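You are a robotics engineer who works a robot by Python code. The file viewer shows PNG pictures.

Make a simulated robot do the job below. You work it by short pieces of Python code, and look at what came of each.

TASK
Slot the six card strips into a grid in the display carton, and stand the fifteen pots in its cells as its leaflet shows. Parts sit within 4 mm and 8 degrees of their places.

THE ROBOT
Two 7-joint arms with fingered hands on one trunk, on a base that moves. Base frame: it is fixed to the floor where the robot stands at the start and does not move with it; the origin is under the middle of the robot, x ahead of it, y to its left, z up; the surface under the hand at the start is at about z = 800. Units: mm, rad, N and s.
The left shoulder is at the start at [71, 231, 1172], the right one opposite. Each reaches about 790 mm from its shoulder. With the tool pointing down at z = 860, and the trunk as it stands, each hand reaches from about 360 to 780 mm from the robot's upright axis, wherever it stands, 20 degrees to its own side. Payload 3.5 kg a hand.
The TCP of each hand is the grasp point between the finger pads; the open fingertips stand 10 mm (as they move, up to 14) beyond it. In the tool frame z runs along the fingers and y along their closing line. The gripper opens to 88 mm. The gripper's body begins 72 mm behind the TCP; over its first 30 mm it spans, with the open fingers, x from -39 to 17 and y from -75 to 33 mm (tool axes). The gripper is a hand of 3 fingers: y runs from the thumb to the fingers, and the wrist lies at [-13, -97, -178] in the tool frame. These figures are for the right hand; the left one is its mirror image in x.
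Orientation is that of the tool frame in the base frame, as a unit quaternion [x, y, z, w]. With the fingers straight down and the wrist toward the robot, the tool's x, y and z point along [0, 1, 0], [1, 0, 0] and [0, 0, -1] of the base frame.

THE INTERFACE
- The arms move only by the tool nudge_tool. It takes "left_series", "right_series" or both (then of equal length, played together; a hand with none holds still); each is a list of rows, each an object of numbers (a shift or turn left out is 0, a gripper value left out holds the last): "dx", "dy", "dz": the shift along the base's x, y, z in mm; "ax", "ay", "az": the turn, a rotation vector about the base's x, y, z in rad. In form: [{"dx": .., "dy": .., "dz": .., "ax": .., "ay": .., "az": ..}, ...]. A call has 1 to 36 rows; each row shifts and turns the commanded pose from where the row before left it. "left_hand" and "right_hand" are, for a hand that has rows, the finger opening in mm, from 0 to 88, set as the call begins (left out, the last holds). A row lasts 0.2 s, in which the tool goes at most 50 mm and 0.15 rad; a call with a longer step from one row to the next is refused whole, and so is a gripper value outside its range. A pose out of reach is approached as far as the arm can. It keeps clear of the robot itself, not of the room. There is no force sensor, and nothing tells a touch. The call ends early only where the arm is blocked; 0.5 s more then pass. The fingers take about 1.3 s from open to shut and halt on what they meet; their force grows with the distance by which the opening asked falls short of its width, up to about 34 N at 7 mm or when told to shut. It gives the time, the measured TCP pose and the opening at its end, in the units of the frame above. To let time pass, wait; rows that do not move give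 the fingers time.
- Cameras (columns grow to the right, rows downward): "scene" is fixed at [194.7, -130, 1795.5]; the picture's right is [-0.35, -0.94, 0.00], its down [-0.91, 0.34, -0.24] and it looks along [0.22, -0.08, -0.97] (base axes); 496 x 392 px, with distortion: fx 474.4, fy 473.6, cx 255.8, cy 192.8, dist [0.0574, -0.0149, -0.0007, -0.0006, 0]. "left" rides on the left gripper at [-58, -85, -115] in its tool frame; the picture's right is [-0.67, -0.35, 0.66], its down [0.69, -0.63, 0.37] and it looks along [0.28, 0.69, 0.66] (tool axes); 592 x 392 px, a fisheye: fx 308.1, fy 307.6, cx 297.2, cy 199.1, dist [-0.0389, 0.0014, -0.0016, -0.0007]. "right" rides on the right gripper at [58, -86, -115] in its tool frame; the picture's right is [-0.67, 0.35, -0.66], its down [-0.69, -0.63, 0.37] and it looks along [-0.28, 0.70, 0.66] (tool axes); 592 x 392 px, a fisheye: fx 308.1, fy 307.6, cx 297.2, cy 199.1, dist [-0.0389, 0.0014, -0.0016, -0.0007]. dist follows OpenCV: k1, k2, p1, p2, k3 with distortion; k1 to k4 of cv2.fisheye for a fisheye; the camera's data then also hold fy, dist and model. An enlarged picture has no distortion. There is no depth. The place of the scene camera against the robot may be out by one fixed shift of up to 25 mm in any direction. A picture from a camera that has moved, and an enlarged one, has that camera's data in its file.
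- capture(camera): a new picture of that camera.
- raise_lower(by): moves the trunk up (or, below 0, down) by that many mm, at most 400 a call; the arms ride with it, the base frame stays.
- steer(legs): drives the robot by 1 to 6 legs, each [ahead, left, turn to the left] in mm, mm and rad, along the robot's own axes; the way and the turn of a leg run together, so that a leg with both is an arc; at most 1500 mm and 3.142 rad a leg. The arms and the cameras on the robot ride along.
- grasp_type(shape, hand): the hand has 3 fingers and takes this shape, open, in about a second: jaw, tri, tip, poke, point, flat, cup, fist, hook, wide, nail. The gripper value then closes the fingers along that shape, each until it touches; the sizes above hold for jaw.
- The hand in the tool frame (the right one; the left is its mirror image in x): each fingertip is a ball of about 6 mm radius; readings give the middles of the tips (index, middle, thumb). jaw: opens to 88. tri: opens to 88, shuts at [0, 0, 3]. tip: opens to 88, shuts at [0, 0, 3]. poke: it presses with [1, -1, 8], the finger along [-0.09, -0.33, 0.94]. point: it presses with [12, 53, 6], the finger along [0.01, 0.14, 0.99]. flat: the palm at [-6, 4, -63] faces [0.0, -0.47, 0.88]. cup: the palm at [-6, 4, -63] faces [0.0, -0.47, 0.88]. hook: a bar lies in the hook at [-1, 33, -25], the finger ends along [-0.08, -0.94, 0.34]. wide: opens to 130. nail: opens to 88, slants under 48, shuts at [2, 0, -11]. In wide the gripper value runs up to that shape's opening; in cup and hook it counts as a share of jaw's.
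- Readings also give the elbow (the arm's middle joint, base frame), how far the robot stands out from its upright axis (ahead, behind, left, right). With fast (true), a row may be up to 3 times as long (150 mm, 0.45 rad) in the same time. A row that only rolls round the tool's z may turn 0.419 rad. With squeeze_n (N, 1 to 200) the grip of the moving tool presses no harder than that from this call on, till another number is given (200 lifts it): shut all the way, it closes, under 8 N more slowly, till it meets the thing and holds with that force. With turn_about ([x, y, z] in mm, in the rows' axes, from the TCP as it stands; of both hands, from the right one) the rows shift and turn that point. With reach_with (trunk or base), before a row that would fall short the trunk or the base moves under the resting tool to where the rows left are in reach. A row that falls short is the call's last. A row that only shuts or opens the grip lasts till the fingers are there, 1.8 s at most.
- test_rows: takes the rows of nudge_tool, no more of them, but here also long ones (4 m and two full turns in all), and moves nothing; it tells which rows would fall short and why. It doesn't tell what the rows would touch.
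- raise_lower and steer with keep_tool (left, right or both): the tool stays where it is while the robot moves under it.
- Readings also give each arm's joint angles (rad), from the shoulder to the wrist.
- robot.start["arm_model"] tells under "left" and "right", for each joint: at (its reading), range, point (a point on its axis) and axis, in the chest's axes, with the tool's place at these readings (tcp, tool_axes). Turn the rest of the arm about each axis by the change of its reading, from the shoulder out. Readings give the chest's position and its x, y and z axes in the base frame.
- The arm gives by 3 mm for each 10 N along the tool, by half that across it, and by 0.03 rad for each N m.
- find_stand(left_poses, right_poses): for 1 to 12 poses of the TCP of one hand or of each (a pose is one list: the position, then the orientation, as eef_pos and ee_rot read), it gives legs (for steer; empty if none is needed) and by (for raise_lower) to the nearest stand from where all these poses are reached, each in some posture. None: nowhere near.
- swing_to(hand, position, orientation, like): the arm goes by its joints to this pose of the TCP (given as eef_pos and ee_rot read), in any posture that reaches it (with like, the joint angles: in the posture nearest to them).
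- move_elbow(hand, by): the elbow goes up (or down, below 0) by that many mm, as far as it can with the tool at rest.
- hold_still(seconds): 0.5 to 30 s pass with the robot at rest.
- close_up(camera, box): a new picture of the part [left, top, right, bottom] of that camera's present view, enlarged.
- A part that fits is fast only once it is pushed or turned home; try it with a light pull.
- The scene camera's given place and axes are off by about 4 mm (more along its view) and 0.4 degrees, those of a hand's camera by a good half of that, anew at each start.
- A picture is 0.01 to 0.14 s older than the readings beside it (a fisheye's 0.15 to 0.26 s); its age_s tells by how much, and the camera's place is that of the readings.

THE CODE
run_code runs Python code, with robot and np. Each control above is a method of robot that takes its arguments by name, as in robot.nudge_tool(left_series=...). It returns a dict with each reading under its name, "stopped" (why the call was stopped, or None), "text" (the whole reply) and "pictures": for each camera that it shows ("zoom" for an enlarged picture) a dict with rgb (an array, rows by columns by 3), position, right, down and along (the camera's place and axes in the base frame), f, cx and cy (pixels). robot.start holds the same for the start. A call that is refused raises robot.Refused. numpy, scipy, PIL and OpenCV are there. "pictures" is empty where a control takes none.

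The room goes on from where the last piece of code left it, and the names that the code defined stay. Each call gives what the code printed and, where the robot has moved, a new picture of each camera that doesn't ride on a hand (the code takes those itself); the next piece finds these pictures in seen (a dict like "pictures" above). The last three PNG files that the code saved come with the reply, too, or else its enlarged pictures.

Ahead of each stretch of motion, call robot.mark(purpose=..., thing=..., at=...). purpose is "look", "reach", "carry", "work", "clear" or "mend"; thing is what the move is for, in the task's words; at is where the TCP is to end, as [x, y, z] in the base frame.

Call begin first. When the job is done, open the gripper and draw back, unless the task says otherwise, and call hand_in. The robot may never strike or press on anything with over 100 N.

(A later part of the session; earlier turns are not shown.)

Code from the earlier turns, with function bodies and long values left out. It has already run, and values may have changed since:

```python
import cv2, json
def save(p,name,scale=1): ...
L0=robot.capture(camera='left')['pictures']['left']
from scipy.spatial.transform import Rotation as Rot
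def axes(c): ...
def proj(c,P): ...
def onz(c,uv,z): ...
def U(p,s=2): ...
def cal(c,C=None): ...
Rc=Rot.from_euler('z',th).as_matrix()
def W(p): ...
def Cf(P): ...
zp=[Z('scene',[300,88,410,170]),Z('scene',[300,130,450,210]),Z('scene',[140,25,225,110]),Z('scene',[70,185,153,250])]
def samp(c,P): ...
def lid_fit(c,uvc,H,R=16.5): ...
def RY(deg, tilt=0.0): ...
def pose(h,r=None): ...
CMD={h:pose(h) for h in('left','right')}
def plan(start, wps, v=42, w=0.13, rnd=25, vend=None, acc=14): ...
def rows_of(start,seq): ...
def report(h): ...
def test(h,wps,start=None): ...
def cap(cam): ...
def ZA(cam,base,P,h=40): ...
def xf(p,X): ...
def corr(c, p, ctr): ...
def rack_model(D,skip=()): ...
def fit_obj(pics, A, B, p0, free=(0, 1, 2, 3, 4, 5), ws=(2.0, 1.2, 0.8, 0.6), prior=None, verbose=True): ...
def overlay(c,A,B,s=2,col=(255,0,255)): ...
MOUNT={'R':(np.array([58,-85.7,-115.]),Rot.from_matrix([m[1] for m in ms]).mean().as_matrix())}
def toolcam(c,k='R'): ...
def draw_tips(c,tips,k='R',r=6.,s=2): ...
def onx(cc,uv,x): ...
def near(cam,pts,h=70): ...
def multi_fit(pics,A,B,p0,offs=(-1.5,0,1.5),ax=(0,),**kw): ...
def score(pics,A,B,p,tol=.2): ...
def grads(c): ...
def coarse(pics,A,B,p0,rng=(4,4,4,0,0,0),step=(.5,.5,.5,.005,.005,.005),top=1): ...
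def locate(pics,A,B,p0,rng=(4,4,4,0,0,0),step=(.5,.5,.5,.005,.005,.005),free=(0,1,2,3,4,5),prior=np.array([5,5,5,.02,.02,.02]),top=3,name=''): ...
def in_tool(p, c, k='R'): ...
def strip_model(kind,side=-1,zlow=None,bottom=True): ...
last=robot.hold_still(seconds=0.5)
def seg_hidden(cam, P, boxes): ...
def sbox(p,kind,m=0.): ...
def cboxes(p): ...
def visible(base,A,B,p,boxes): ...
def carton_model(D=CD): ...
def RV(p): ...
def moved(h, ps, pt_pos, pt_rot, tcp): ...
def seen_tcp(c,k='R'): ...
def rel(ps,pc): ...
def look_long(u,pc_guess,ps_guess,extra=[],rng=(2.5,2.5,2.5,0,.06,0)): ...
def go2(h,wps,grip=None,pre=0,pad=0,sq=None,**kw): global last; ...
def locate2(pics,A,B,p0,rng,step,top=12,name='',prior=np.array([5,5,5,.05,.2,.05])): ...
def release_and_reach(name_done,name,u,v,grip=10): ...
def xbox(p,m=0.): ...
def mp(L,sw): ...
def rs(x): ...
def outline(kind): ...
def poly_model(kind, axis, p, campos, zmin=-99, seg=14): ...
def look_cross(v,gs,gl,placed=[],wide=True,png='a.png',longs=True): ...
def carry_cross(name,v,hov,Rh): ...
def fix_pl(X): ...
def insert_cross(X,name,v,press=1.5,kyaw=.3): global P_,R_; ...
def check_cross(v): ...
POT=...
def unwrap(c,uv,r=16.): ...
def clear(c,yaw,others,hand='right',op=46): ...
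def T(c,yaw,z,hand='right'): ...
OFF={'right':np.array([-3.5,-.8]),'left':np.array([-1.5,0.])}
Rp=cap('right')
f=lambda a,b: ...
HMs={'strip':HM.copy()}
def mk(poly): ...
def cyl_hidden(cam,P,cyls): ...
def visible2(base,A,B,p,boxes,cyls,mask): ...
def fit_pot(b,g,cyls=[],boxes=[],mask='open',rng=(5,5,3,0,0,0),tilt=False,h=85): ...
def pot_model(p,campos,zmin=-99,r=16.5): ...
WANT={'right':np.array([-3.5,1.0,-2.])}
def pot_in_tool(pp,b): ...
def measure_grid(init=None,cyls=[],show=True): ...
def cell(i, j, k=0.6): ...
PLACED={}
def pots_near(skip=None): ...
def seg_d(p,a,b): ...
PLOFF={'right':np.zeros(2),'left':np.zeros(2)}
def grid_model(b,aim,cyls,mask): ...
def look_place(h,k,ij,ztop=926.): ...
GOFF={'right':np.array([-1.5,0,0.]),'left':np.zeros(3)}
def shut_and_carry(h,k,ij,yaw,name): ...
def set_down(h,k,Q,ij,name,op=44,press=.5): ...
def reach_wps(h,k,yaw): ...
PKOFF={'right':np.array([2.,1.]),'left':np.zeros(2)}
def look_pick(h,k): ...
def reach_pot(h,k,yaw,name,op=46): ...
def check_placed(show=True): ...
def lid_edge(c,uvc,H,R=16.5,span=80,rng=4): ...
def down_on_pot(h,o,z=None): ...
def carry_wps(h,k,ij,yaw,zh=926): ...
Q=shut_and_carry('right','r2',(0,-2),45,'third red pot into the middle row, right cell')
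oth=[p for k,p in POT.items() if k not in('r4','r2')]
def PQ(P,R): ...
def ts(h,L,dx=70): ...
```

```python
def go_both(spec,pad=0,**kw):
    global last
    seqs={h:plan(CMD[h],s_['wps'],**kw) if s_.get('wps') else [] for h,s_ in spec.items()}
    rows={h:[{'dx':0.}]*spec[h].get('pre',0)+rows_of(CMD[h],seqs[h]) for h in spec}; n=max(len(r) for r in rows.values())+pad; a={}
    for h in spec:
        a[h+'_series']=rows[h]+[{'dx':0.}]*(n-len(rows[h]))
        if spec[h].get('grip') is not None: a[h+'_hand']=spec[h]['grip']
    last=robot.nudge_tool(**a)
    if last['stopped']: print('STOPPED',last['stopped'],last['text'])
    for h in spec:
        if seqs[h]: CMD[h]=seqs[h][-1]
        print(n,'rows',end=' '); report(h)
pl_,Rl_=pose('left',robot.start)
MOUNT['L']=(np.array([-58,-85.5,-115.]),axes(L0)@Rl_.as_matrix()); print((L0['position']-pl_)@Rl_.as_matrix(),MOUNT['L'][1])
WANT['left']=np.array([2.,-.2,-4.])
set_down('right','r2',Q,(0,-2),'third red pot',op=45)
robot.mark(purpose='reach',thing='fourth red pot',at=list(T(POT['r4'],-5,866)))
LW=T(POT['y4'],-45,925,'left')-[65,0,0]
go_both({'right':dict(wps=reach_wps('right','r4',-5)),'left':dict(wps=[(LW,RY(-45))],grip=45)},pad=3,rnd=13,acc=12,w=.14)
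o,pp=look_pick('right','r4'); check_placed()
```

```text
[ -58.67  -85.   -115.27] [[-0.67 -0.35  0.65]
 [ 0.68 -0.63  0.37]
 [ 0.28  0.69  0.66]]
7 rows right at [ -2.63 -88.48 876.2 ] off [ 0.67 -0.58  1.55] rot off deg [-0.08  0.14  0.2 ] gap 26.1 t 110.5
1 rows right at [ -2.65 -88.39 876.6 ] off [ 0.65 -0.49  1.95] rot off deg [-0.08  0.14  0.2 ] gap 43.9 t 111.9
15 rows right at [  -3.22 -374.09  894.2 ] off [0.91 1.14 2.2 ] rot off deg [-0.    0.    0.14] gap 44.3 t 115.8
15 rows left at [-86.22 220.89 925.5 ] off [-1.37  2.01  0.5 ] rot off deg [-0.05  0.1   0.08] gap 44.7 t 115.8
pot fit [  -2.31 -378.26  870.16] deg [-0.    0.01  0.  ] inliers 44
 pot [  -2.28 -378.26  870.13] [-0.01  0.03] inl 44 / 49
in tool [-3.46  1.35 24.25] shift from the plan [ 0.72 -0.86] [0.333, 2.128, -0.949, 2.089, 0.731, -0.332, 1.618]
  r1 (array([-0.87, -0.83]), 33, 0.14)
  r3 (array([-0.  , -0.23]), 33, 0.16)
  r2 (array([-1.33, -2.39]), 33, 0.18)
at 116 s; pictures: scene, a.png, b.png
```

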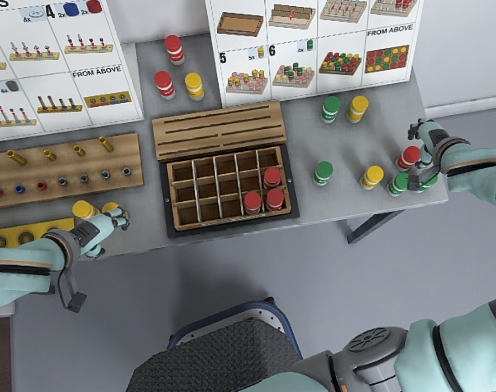

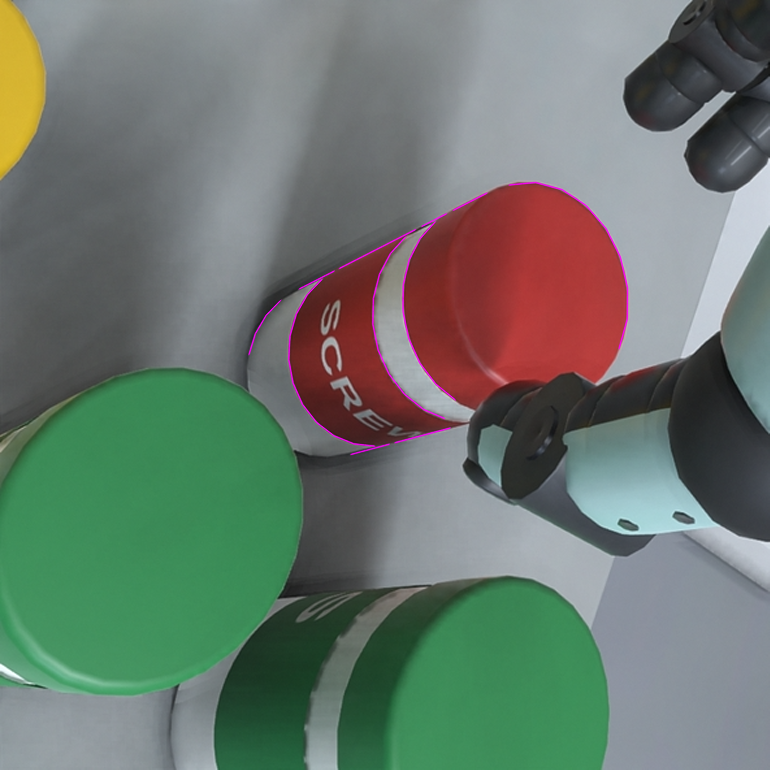

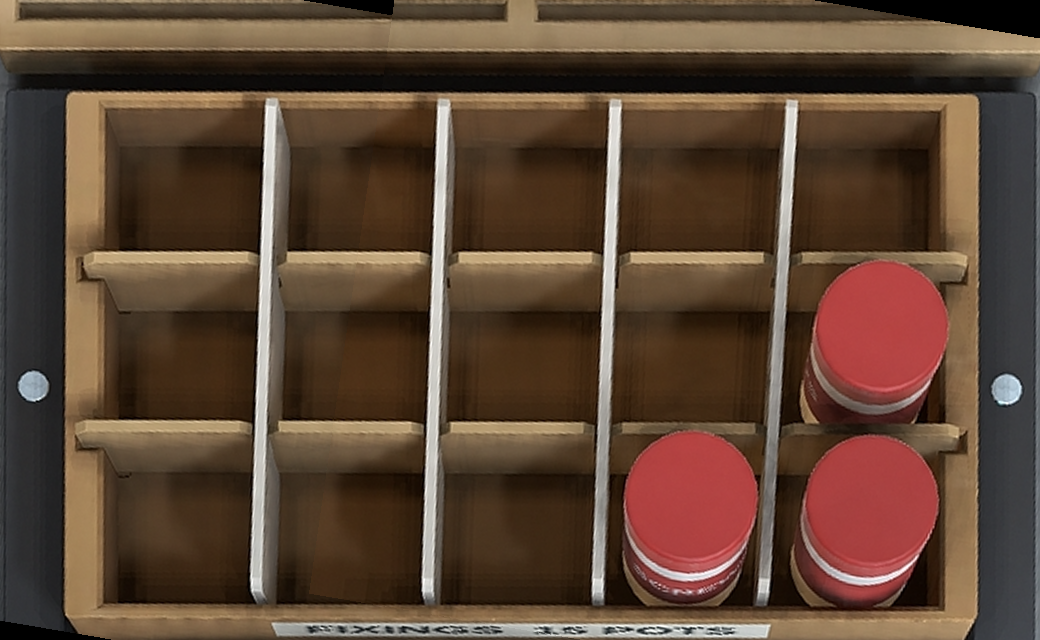

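```python
def set_down(h,k,Q,ij,name,op=44,press=2.,lead=.9):
    d=Q['foot']-Q['pg'][:3]; P=CMD[h][0]-Rc@np.r_[d[:2],0]+CMD[h][1].apply([0,lead,0]); Rn=CMD[h][1]; z1=CMD[h][0][2]-d[2]-44-press
    first=max(d[2]-1.,1.5)
    go2(h,[(P-[0,0,first],Rn,6),(np.r_[P[:2],z1+7],Rn,16),(np.r_[P[:2],z1],Rn,5)],rnd=1.5,pad=1,acc=8)
    robot.mark(purpose='clear',thing=name,at=list(CMD[h][0]+[0,0,35]))
    go2(h,[],grip=op,pad=1)
    PLACED[k]=Q['aim']; POT.pop(k)
down_on_pot('right',o)
Q=shut_and_carry('right','r4',(1,1),25,'fourth red pot into the back row')
```

```text
shift [0.35 0.01 0.  ] z 864.9528128677533
4 rows right at [  -3.38 -375.34  866.2 ] off [ 0.39 -0.12  1.25] rot off deg [ 0.09 -0.08  0.05] gap 44.3 t 116.9
1 rows right at [  -3.26 -375.42  866.1 ] off [ 0.51 -0.2   1.15] rot off deg [0.16 0.01 0.05] gap 27.1 t 118.4
20 rows right at [ 40.41  45.36 926.  ] off [-0.7   0.97  0.  ] rot off deg [0.   0.26 0.12] gap 25.5 t 123.0
[1.016, 0.86, -0.813, 2.096, 1.288, -1.784, 1.546] [[6.6, 17.5, 3.1], [-8.6, 17.8, 3.4], [0.5, -21.3, 3.1]]
pot fit [ 44.32  41.84 929.27] deg [1.2  1.87 0.  ] inliers 34
 pot [ 44.2   41.83 929.39] [1.21 1.81] inl 37 / 40
 grid fit [ 42.39  41.37 850.96] deg [ 0.29 -0.13  0.02] inliers 251
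 foot - aim [-0.46  1.99  6.48] grid off [-1.88 -1.93  0.16] n 214 in tool (array([-3.97,  3.14, -0.91]), array([ 0.03, -0.02,  1.  ]))
at 123 s; pictures: scene, a.png
```

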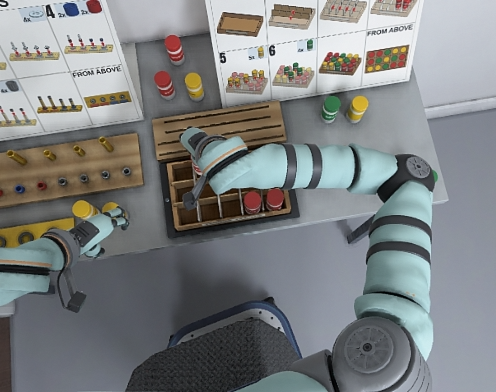

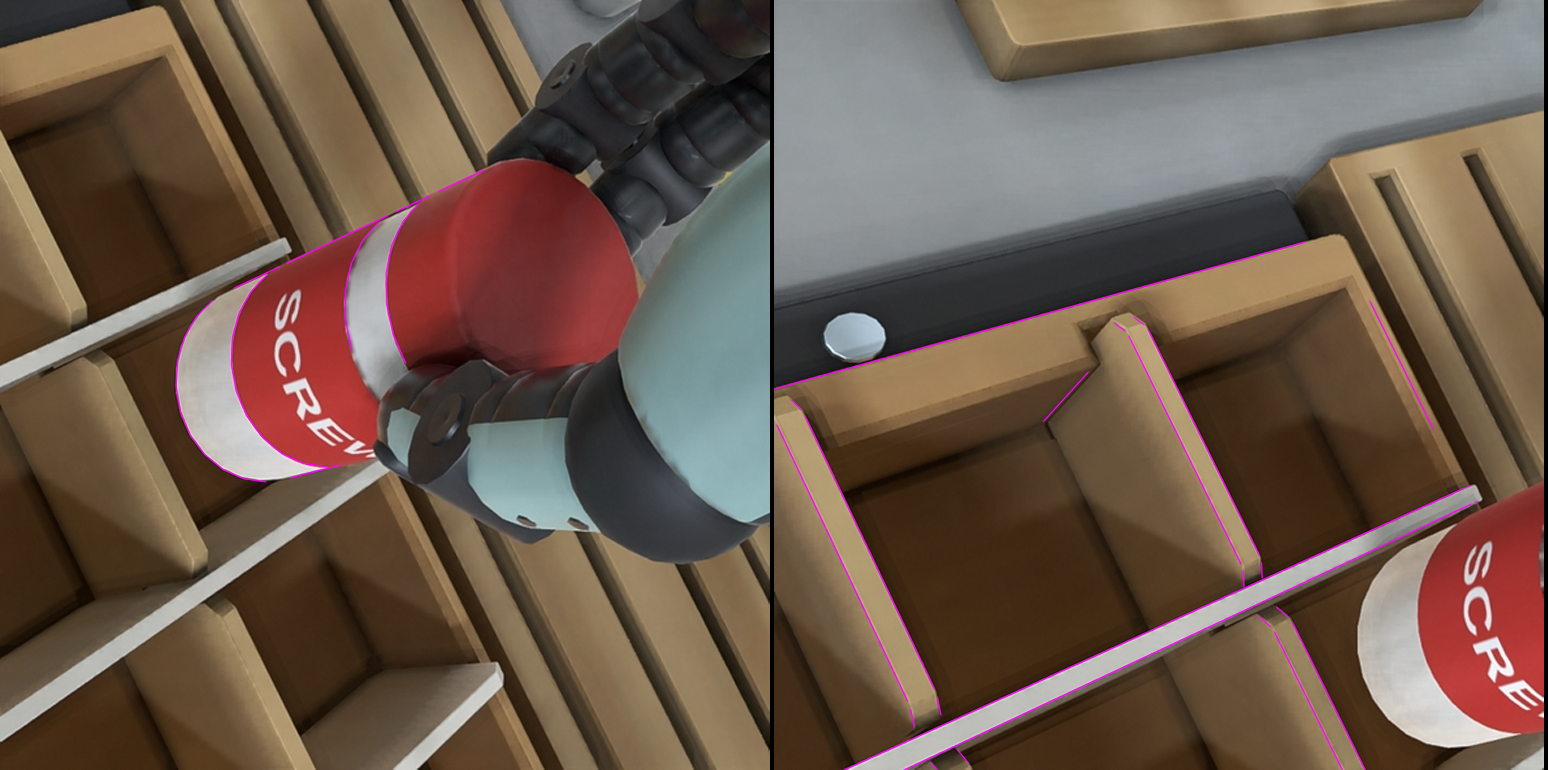

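```python
set_down('right','r4',Q,(1,1),'fourth red pot',op=45)
PKOFF['right']=np.array([0.,0.])
o,pp=reach_pot('right','r5',20,'fifth red pot')
check_placed()
```

```text
7 rows right at [ 41.8   43.49 874.9 ] off [-0.58  0.71  1.38] rot off deg [0.05 0.1  0.12] gap 25.3 t 124.5
1 rows right at [ 41.68  43.57 873.  ] off [-0.7   0.79 -0.52] rot off deg [0.   0.26 0.12] gap 44.1 t 125.8
13 rows right at [244.1  102.01 892.9 ] off [0.59 0.86 0.9 ] rot off deg [-0.09  0.31  0.48] gap 43.8 t 129.1
pot fit [246.2   98.09 868.  ] deg [-0.03  0.23  0.  ] inliers 50
 pot [246.25  98.1  867.92] [-0.05  0.26] inl 50 / 55
in tool [-3.93  0.91 24.51] shift from the plan [-1.25 -1.9 ] [1.312, 0.436, -0.815, 0.923, 1.114, -1.267, 0.874]
  r1 (array([-1.25, -0.89]), 33, 0.2)
  r3 (array([ 0.  , -0.23]), 33, 0.11)
  r2 (array([-1.51, -2.49]), 33, 0.14)
  r4 (array([1.45, 0.31]), 33, 0.11)
at 129 s; pictures: scene, a.png, b.png
```

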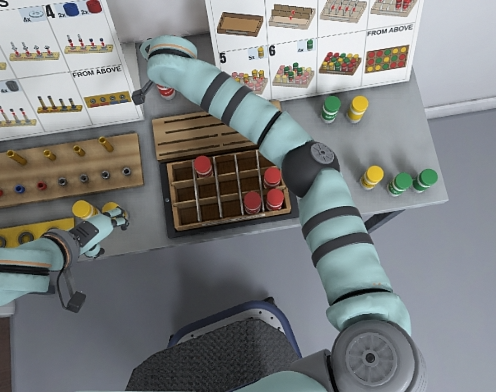

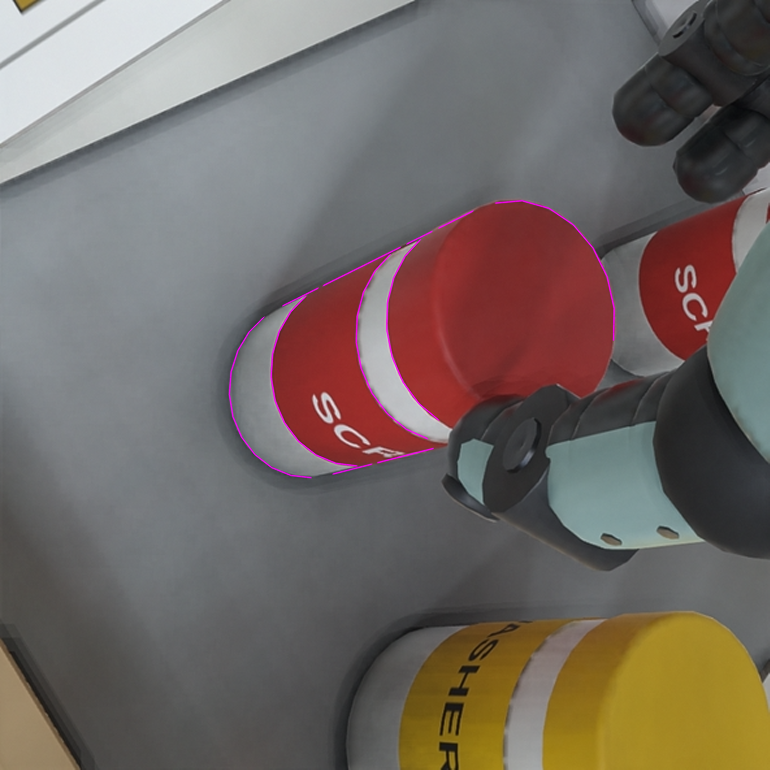

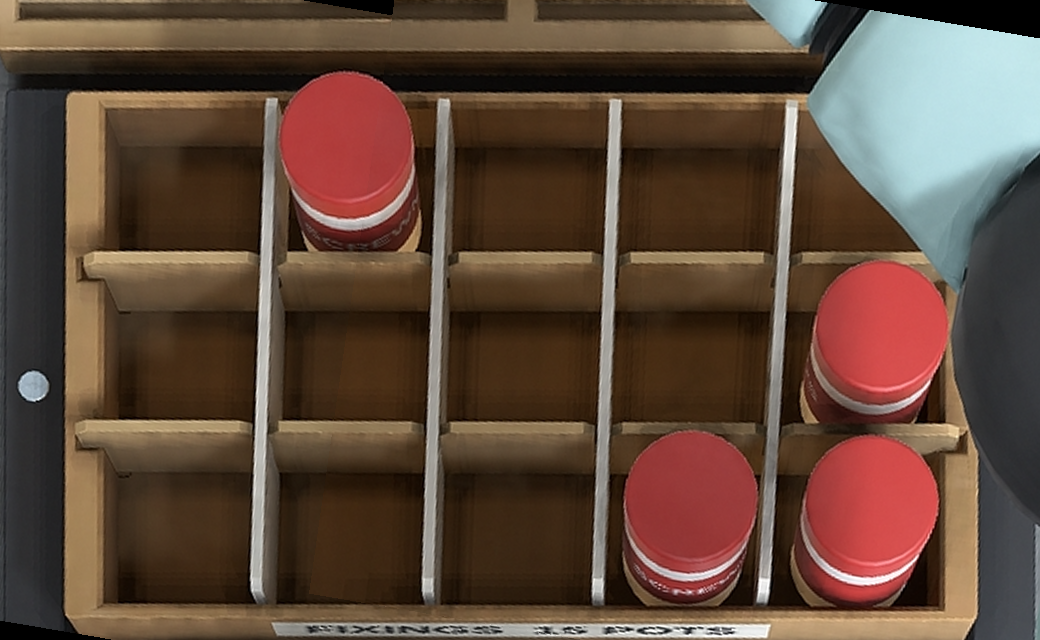

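```python
PLOFF['right']=np.array([0.5,-1.5]); GOFF['right']=np.array([-1.5,-1.5,0])
down_on_pot('right',o)
Q=shut_and_carry('right','r5',(0,2),25,'fifth red pot into the middle row, left cell')
```

```text
shift [ 0.07 -0.44  0.  ] z 864.6923222609685
4 rows right at [244.95  99.73 865.9 ] off [ 1.38 -0.98  1.21] rot off deg [-0.14  0.21  0.48] gap 43.8 t 130.3
1 rows right at [244.95  99.73 866.  ] off [ 1.38 -0.98  1.31] rot off deg [-0.09  0.31  0.48] gap 28.2 t 131.6
15 rows right at [ -4.54  87.77 927.3 ] off [-1.3  -0.12  1.3 ] rot off deg [-0.05 -0.1   0.28] gap 26.6 t 134.8
[1.087, 0.747, -0.92, 2.166, 1.302, -1.951, 1.789] [[4.7, 18.9, 2.8], [-9.2, 18.5, 3.0], [0.0, -21.0, 1.7]]
pot fit [ -0.07  86.89 929.11] deg [-0.71  0.54  0.  ] inliers 34
 pot [ -0.62  86.92 929.85] [-0.72  0.37] inl 37 / 39
 grid fit [ -1.09  87.39 850.46] deg [ 0.33 -0.2   0.09] inliers 180
 foot - aim [ 0.01 -1.38  7.4 ] grid off [-1.51 -0.9  -0.34] n 161 in tool (array([-2.19,  2.71, -2.39]), array([-0.01, -0.02,  1.  ]))
at 135 s; pictures: scene, a.png
```

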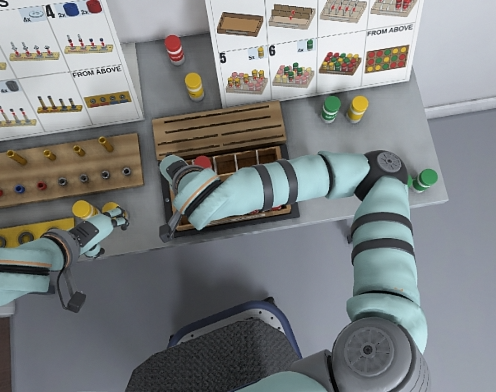

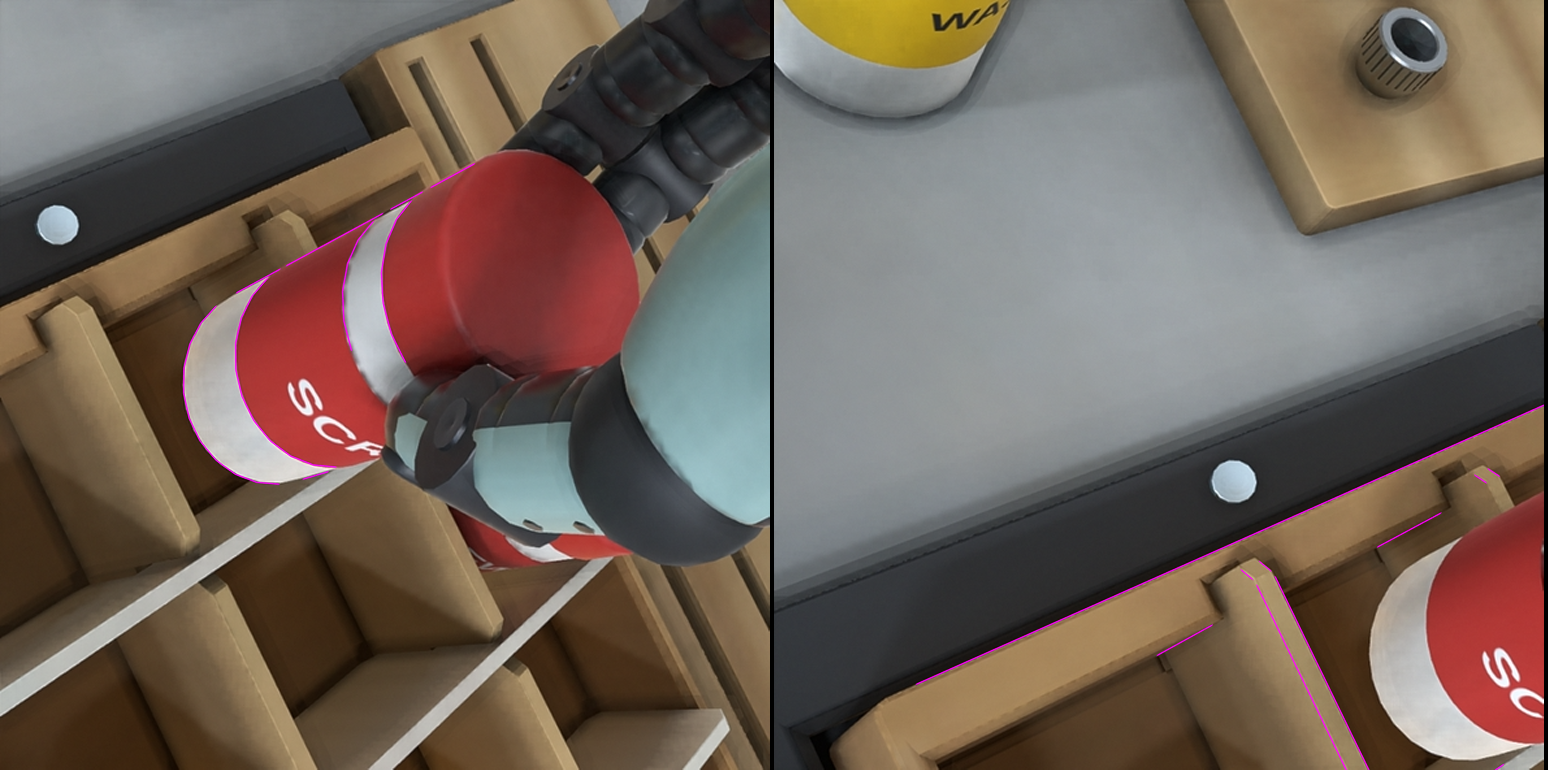

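```python
cc=toolcam(Rp)
crop=cv2.resize(Rp['rgb'][130:250,270:420],None,fx=7,fy=7,interpolation=cv2.INTER_CUBIC); crop=(255*(crop/255.)**.6).astype(np.uint8)
for y in range(20,61,5):
    for x_,col in((12,(255,0,255)),):
        P=np.array([[x_,y,z] for z in range(10,-80,-5)],float); uv=(proj(cc,P)-[270,130]+.5)*7-.5
        cv2.polylines(crop,[uv.astype(np.int32)],False,col,1,cv2.LINE_AA); cv2.putText(crop,str(y),tuple(uv[0].astype(int)),0,.5,col,1)
for z in range(0,-71,-10):
    P=np.array([[12,y,z] for y in range(20,61,5)],float); uv=(proj(cc,P)-[270,130]+.5)*7-.5
    cv2.polylines(crop,[uv.astype(np.int32)],False,(0,255,0),1,cv2.LINE_AA); cv2.putText(crop,str(z),tuple(uv[-1].astype(int)),0,.5,(0,255,0),1)
save(crop,'a.png')
print('wall',Cf(onz(cal(zp[2]),[U((65,168)),U((300,133)),U((748,70))],800.3)))
```

```text
wall [[380.47 157.97 800.3 ]
 [380.44  98.7  800.3 ]
 [379.35 -14.88 800.3 ]]
at 135 s; pictures: a.png
```

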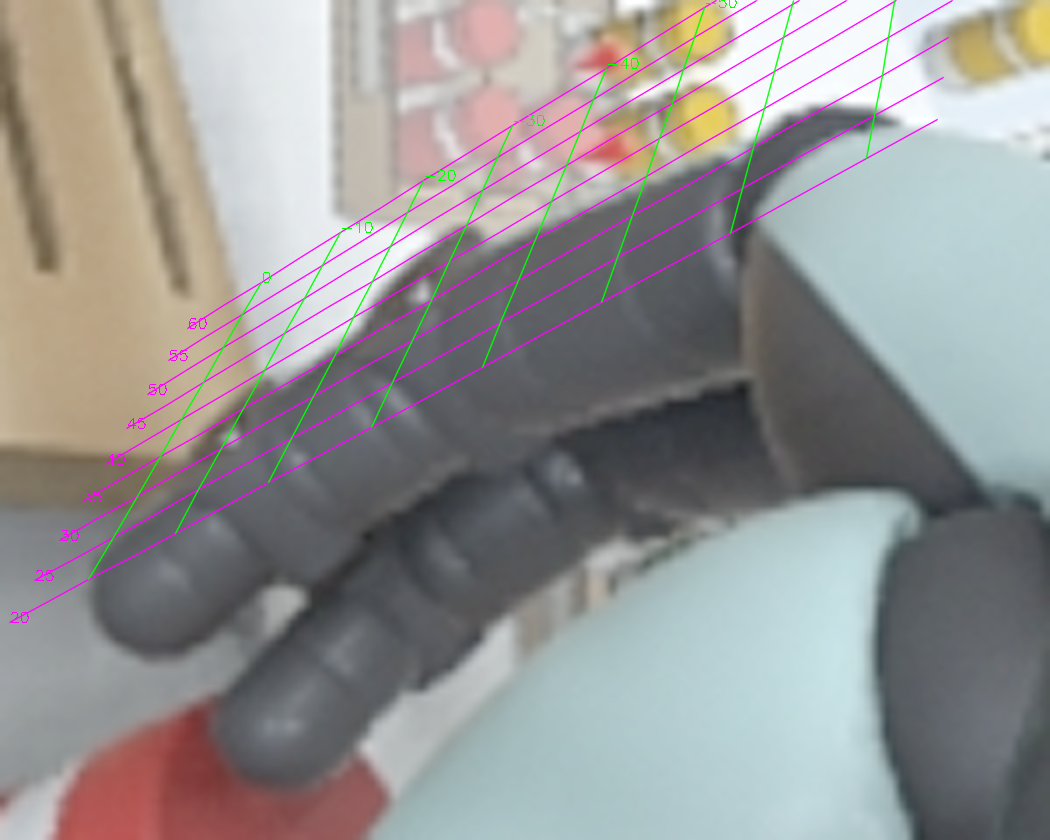

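```python
set_down('right','r5',Q,(0,2),'fifth red pot',op=45,lead=.2)
c=Cf(CMD['right'][0])
go2('right',[(W([c[0],c[1],918]),CMD['right'][1],22)],acc=12)
robot.mark(purpose='reach',thing='sixth red pot, by the wall',at=list(T(POT['r6'],0,866)))
last=robot.grasp_type(shape='tip',hand='right'); print(last['right_shape'],last['right_fingertips'],last['right_finger_gap'])
before={h:pose(h) for h in CMD}; xy0=last['robot x, y, heading']
last=robot.steer(legs=[[65,0,0]]); print(last['text'])
```

```text
7 rows right at [ -2.63  88.96 874.1 ] off [ 0.43 -0.38  1.5 ] rot off deg [ 0.05 -0.15  0.21] gap 26.6 t 136.4
1 rows right at [ -2.6   88.77 872.2 ] off [ 0.47 -0.58 -0.4 ] rot off deg [ 0.1  -0.05  0.28] gap 43.0 t 137.8
3 rows right at [ -2.26  89.65 918.3 ] off [0.8 0.3 0.3] rot off deg [ 0.1  -0.05  0.28] gap 43.1 t 139.0
tip [[0.2, 48.3, 1.1], [-7.9, -4.0, -37.0], [-0.5, -48.0, 1.1]] 80.9
clock: 141.5
left_eef_pos: [467.4, 81.5, 926.3]
left_ee_rot: [0.956, 0.292, -0.002, 0.0]
left_finger_gap: 44.7
left_shape: jaw
left_fingertips: [[-5.5, 28.4, 3.9], [9.6, 27.7, 3.0], [-0.3, -29.3, 2.2]]
left_joint angles: [1.484, 1.169, -1.445, 2.292, 1.316, -0.913, 0.913]
left_elbow: [357.0, 440.5, 1177.7]
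right_eef_pos: [523.4, -62.4, 918.9]
right_ee_rot: [0.615, 0.789, 0.001, 0.0]
right_finger_gap: 82.7
right_shape: tip
right_fingertips: [[0.5, 48.8, 2.1], [-8.1, -3.5, -39.1], [-0.4, -49.8, 0.6]]
right_joint angles: [1.07, 0.733, -0.927, 2.155, 1.267, -1.937, 1.777]
right_elbow: [376.1, -374.3, 1031.2]
trunk travel left (down, up): [-225.0, 229.0]
robot x, y, heading: [62.4, 1.7, 0.001]
stands out: [516.0, 244.0, 511.0, 441.0]
chest position: [79.8, -0.9, 1149.0]
chest axes: [[0.9897, -0.0001, -0.1434], [0.0, 1.0, -0.0003], [0.1434, 0.0003, 0.9897]]
at 142 s; pictures: scene
```

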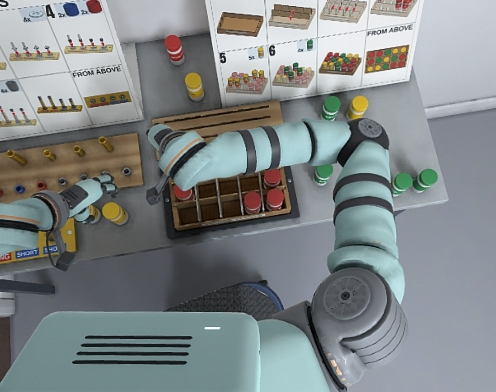

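```python
xy1=last['robot x, y, heading']; dR=Rot.from_euler('z',xy1[2]-xy0[2])
for h in CMD:
    p=dR.apply(CMD[h][0]-[xy0[0],xy0[1],0])+[xy1[0],xy1[1],0]; CMD[h]=(p,dR*CMD[h][1]); report(h)
b=cap('right'); save(b,'a.png',2)
A,B,o_=grid_model(b,(30,60),pots_near(),'open')
zz=[ZA('right',b,W(p),70) for p in([20,90,845],[50,60,845],[30,20,845],[30,-40,845])]
pg=locate(zz,A,B,np.r_[o_+GOFF['right'],0,0,0],rng=(6,6,3,0,0,0),prior=np.array([6,6,6,.006,.006,.006]),top=5,name=' grid'); print(pg[:3]-o_,len(A))
S=cap('scene'); save(ZA('scene',S,pose('right')[0],45),'c.png',1.5)
check_placed(False)
z=ZA('scene',S,W([300,60,850]),41); print('r6',lid_fit(z,POT['r6'],870.)); z=ZA('scene',S,W([240,40,850]),41); print('y3',lid_fit(z,POT['y3'],870.))
```

```text
left at [-23.15 232.4  926.3 ] off [0.11 3.13 1.3 ] rot off deg [-0.11  0.2   0.29] gap 44.7 t 141.5
right at [ 59.61 102.04 918.9 ] off [1.48 2.55 0.9 ] rot off deg [ 0.1  -0.05  0.45] gap 82.7 t 141.5
 grid fit [ 25.95  58.33 852.91] deg [0.06 1.   0.1 ] inliers 115
[-4.05 -1.67  2.11] 200
  r1 (array([-0.92, -0.77]), 33, 0.17)
  r3 (array([ 0.06, -0.2 ]), 33, 0.12)
  r2 (array([-4.28, -2.82]), 33, 1.51)
  r4 None
  r5 None
r6 (array([326.45,  67.71]), 33, np.float64(0.11454575952102027), np.float64(16.598481493207903))
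y3 (array([232.7 ,  37.23]), 33, np.float64(0.10735789800389484), np.float64(16.561887226154433))
at 142 s; pictures: a.png, c.png
```

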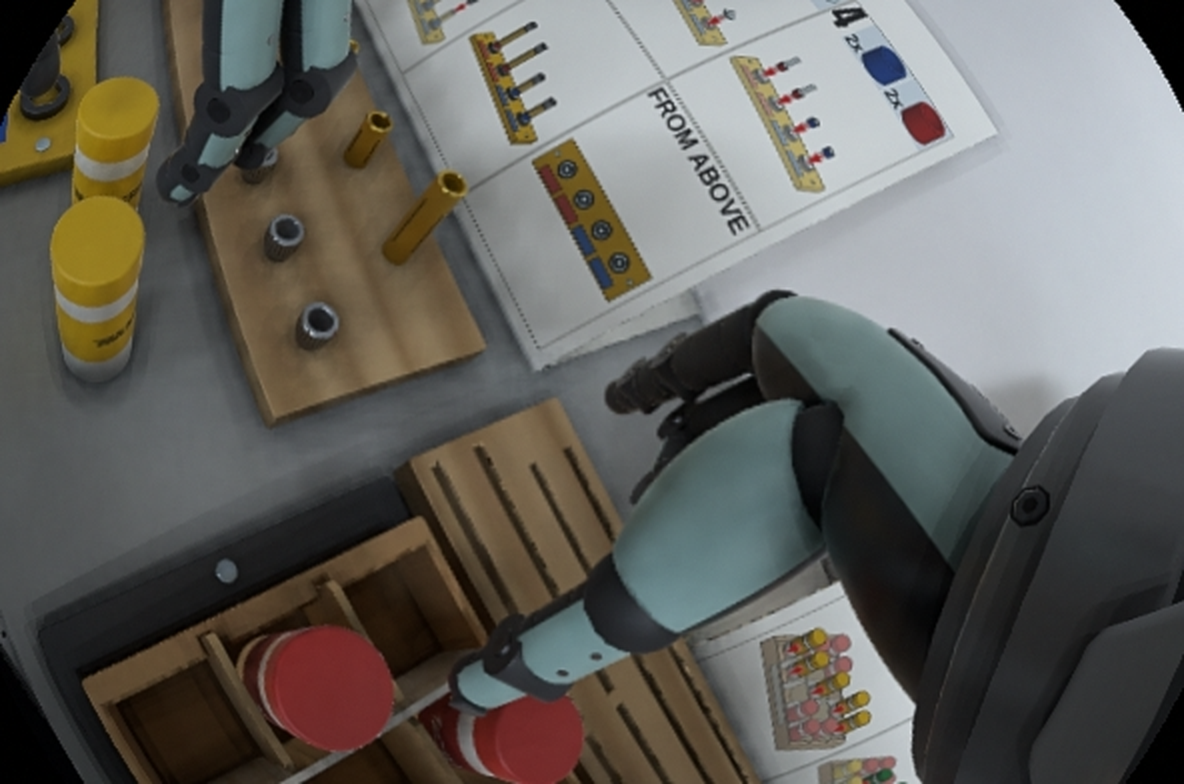

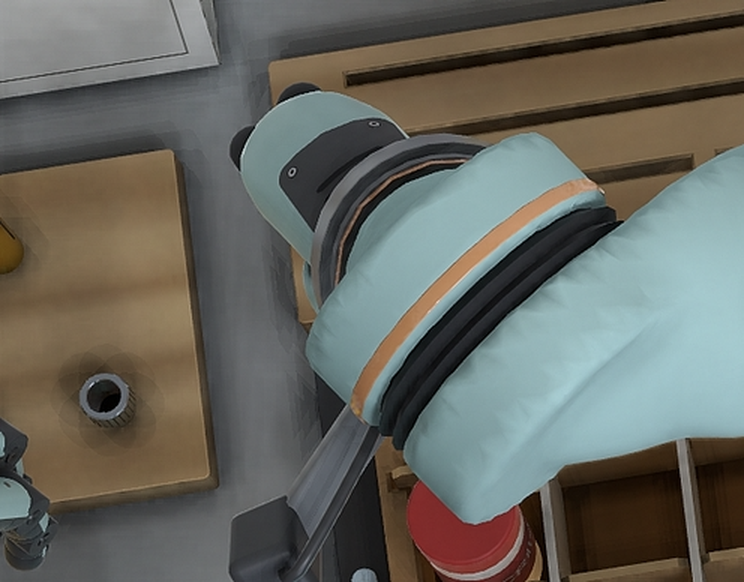

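```python
for h in CMD: CMD[h]=(CMD[h][0]+Rc@np.array([.7,2.,0]),CMD[h][1])
XO={'right':0.,'left':-2.}
def T(c,yaw,z,hand='right'):
    a=np.radians(yaw); ey=np.array([np.cos(a),np.sin(a)]); ex=np.array([-np.sin(a),np.cos(a)])
    p=np.array(c,float)+OFF[hand]+ex*XO[hand]+ey*.2; return W([p[0],p[1],z])
POT['r6']=(326.7,67.8); POT['y3']=(232.9,37.2)
WANT['right']=np.array([-1.5,.9,-3.3])
HMs['open_jaw']=HMs['open'];HMs['held_jaw']=HMs['held']
R6_=RY(0,-3); t=T(POT['r6'],0,893)-Rc@np.array([2.5,0,0])
go2('right',[(np.r_[t[:2],915]-Rc@np.array([8,0,0]),R6_,42),(t,R6_,14)],grip=43,rnd=13,pad=3,acc=12,w=.14)
o,pp=look_pick('right','r6'); print(last['right_fingertips'],last['right_elbow'])
b=cap('right'); save(b,'b.png',2)
```

```text
13 rows right at [321.19  66.14 894.5 ] off [ 0.29 -0.86  1.5 ] rot off deg [-0.05  0.07  0.43] gap 43.0 t 144.2
pot fit [324.92  67.02 868.49] deg [0.12 0.16 0.  ] inliers 48
 pot [325.    66.98 868.39] [0.15 0.2 ] inl 48 / 58
in tool [-0.16  3.15 25.32] shift from the plan [-1.7  -0.82] [1.286, 0.499, -0.857, 1.007, 0.97, -1.396, 1.319]
[[0.5, 26.8, 2.5], [-8.1, -3.5, -39.1], [-0.7, -28.2, 2.5]] [417.9, -291.8, 1063.9]
at 144 s; pictures: scene, a.png, b.png
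```

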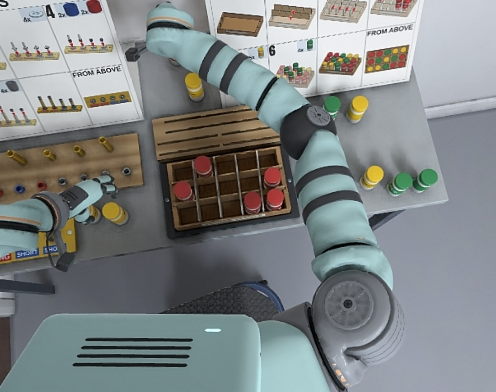

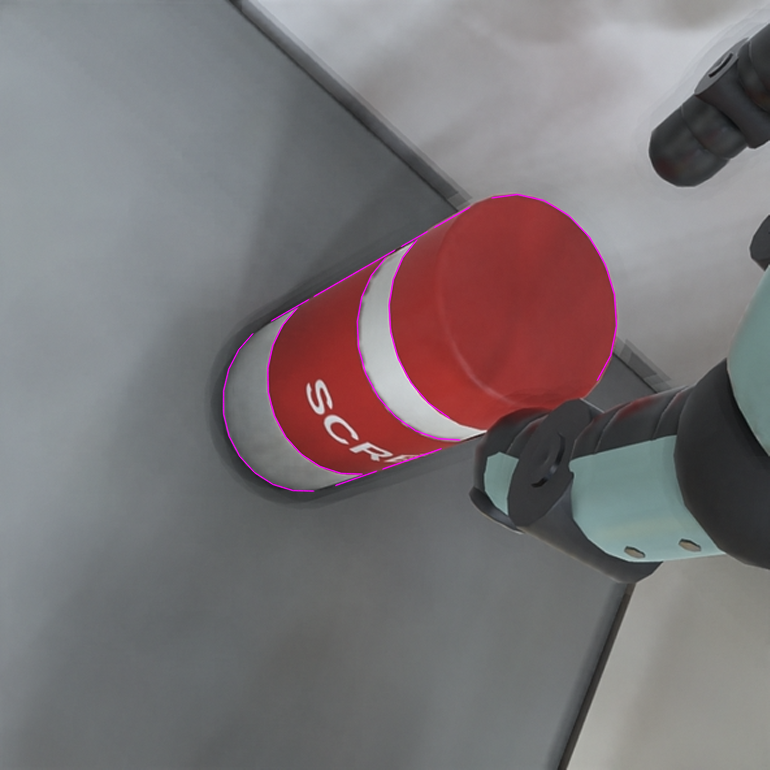

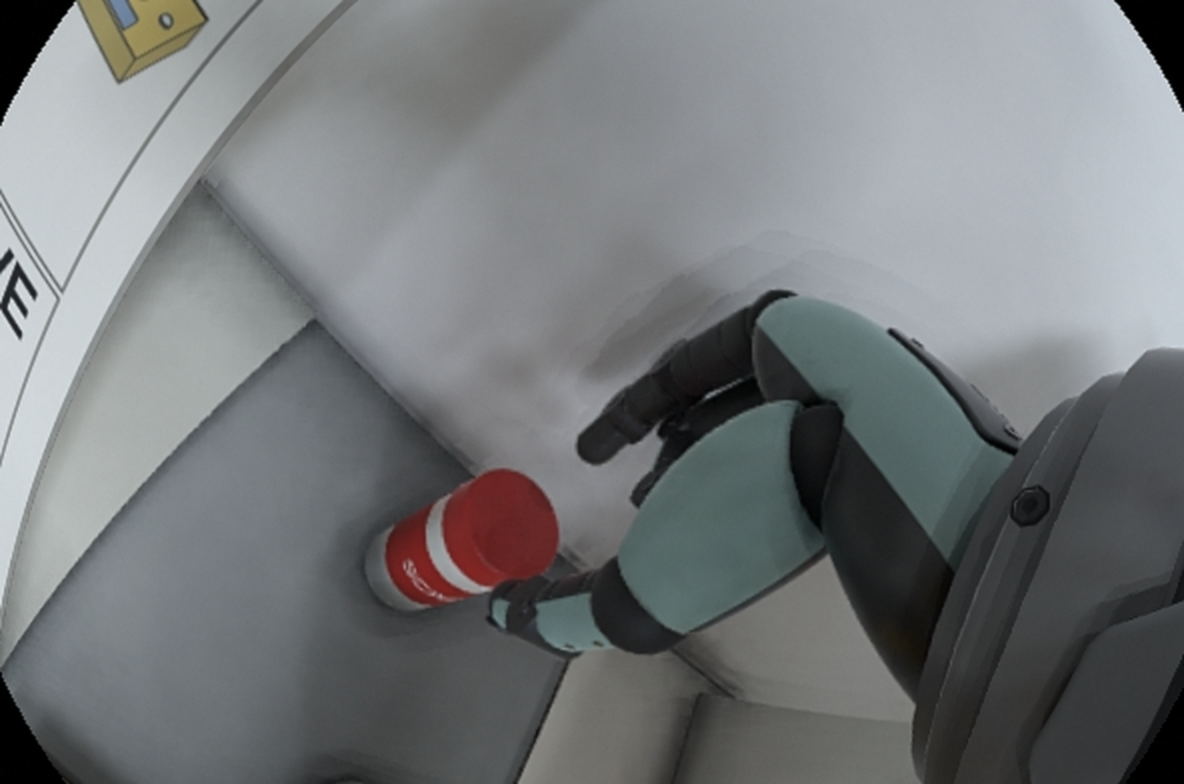

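```python
TILT={'right':-3.,'left':0.}
def down_on_pot(h,o):
    d=CMD[h][1].apply(o-WANT[h]); P=CMD[h][0]+d; Rn=CMD[h][1]; z=float(np.clip(P[2],863,867.5)); print('shift',d@Rc,'z',z)
    go2(h,[(np.r_[P[:2],884],Rn,9),(np.r_[P[:2],z],Rn,11)],rnd=2,pad=1,acc=9)
def carry_wps(h,k,ij,yaw,zh=926):
    c0=Cf(CMD[h][0]); R0_=CMD[h][1]; aim=cell(*ij)[0]; t=Cf(T(aim,yaw,zh,h))+np.r_[PLOFF[h],0]; Rt=RY(yaw,TILT[h])
    hi=any(seg_d(p,POT[k],aim)<50 for p in pots_near(k))
    z=962 if hi else 942
    return [(W([c0[0],c0[1],885]),R0_,18),(W([c0[0]-(6 if k=='r6' else 0),c0[1],z]),R0_,34),(W([t[0],t[1],z]),Rt,42),(W(t),Rt,20)],t
PLOFF['right']=np.array([.5,-1.]); GOFF['right']=np.array([-2,-1.,0])
down_on_pot('right',o)
Q=shut_and_carry('right','r6',(1,2),45,'sixth red pot into the back left cell')
```

```text
shift [  3.74   1.34 -28.46] z 864.5360750127251
5 rows right at [325.82  68.99 866.9 ] off [1.18 0.65 2.36] rot off deg [-0.05  0.07  0.6 ] gap 43.0 t 145.3
1 rows right at [325.82  68.99 867.1 ] off [1.18 0.65 2.56] rot off deg [-0.05  0.07  0.6 ] gap 27.8 t 146.8
16 rows right at [ 43.35  86.3  926.4 ] off [1.78 0.18 0.4 ] rot off deg [0.14 0.11 0.3 ] gap 27.7 t 151.0
[0.963, 0.862, -0.831, 2.244, 1.246, -1.609, 1.274] [[0.1, 19.1, 3.1], [-8.1, -2.0, -49.0], [-0.5, -20.9, 2.0]]
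pot fit [ 47.74  86.81 927.2 ] deg [-1.49  0.67  0.  ] inliers 36
 pot [ 47.66  86.8  927.33] [-1.5   0.67] inl 34 / 38
 grid fit [ 44.    86.93 850.5 ] deg [ 0.29 -0.28  0.04] inliers 162
 foot - aim [ 2.83 -2.02  4.86] grid off [-0.43 -0.84 -0.3 ] n 206 in tool (array([-2.33,  3.75, -1.15]), array([-0.01, -0.08,  1.  ]))
at 151 s; pictures: scene, a.png
```

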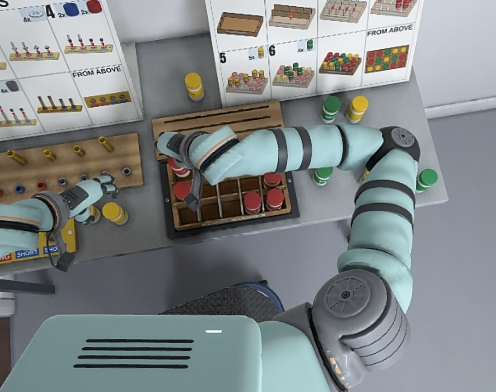

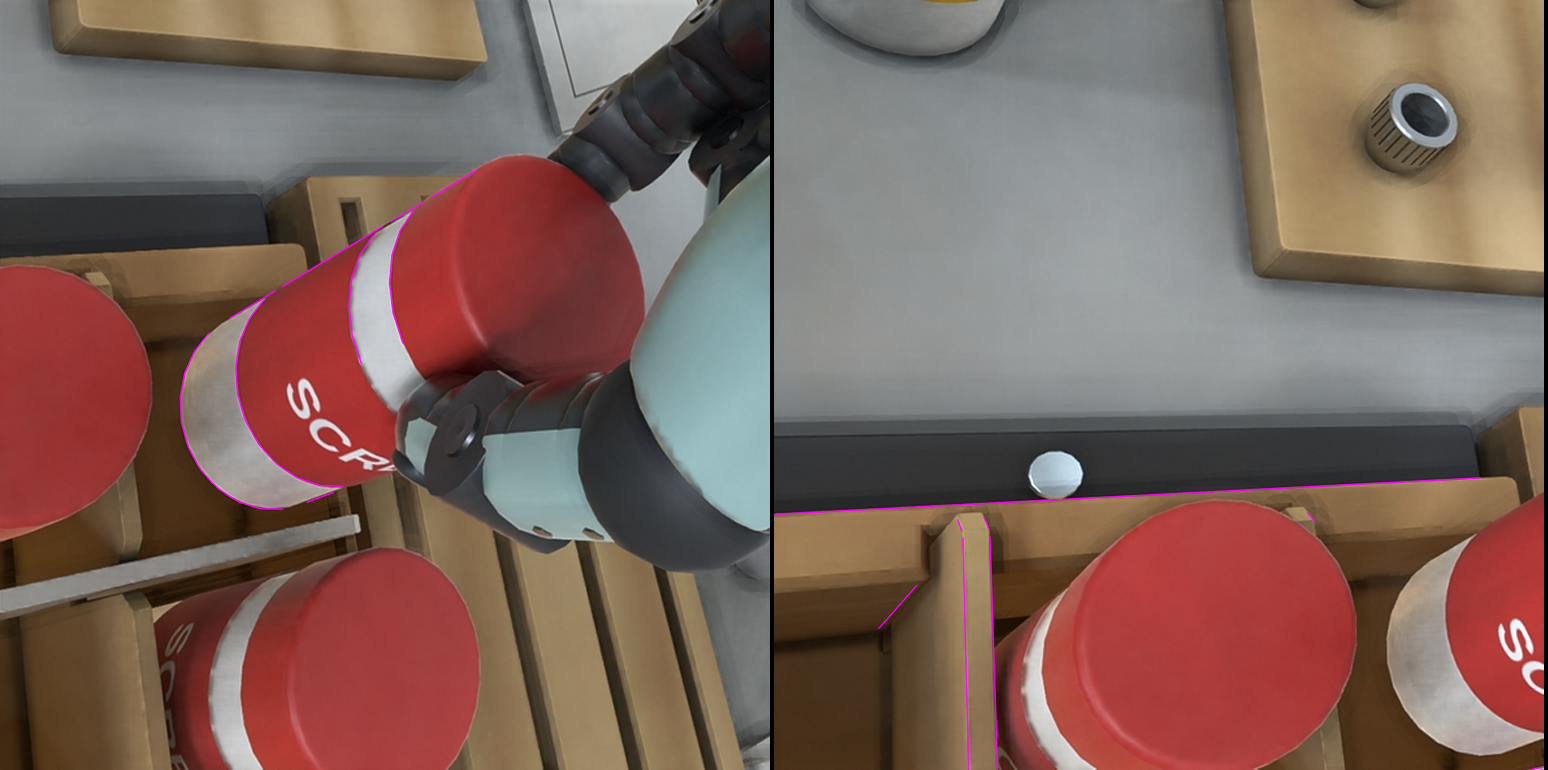

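```python
def reach_wps(h,k,yaw):
    c=Cf(CMD[h][0]); Rn=CMD[h][1]; Rt=RY(yaw,TILT[h])
    return [(W([c[0],c[1],892]),Rn,16),(W([c[0],c[1],916]),Rn,30),(T(POT[k],yaw,916,h)+Rc@np.r_[PKOFF[h],0],Rt,42),(T(POT[k],yaw,892,h)+Rc@np.r_[PKOFF[h],0],Rt,16)]
set_down('right','r6',Q,(1,2),'sixth red pot',op=44,lead=.2)
PKOFF['right']=np.array([0.5,0.])
o,pp=reach_pot('right','y3',35,'first yellow pot',op=44)
check_placed()
```

```text
7 rows right at [ 40.12  89.23 876.1 ] off [1.24 0.95 0.96] rot off deg [-0.    0.03  0.3 ] gap 27.7 t 152.5
1 rows right at [ 39.92  89.2  876.4 ] off [1.04 0.91 1.26] rot off deg [0.14 0.11 0.3 ] gap 43.2 t 153.9
13 rows right at [231.42  36.02 892.8 ] off [ 1.36 -0.5   0.8 ] rot off deg [-0.1   0.06  0.64] gap 43.7 t 157.0
pot fit [231.71  37.   868.55] deg [-0.14  0.34  0.  ] inliers 44
 pot [231.81  37.06 868.44] [-0.21  0.39] inl 46 / 57
in tool [-0.88  0.44 23.16] shift from the plan [-1.09 -0.14] [1.016, 0.794, -0.742, 1.55, 1.243, -1.264, 0.744]
  r1 (array([-0.91, -0.78]), 33, 0.17)
  r3 (array([ 0.04, -0.24]), 33, 0.12)
  r2 (array([-1.35, -2.3 ]), 33, 0.18)
  r4 (array([1.39, 0.33]), 33, 0.15)
  r5 (array([-0.46,  1.77]), 33, 0.15)
  r6 (array([-2.61,  0.72]), 33, 0.11)
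at 157 s; pictures: scene, a.png, b.png
```

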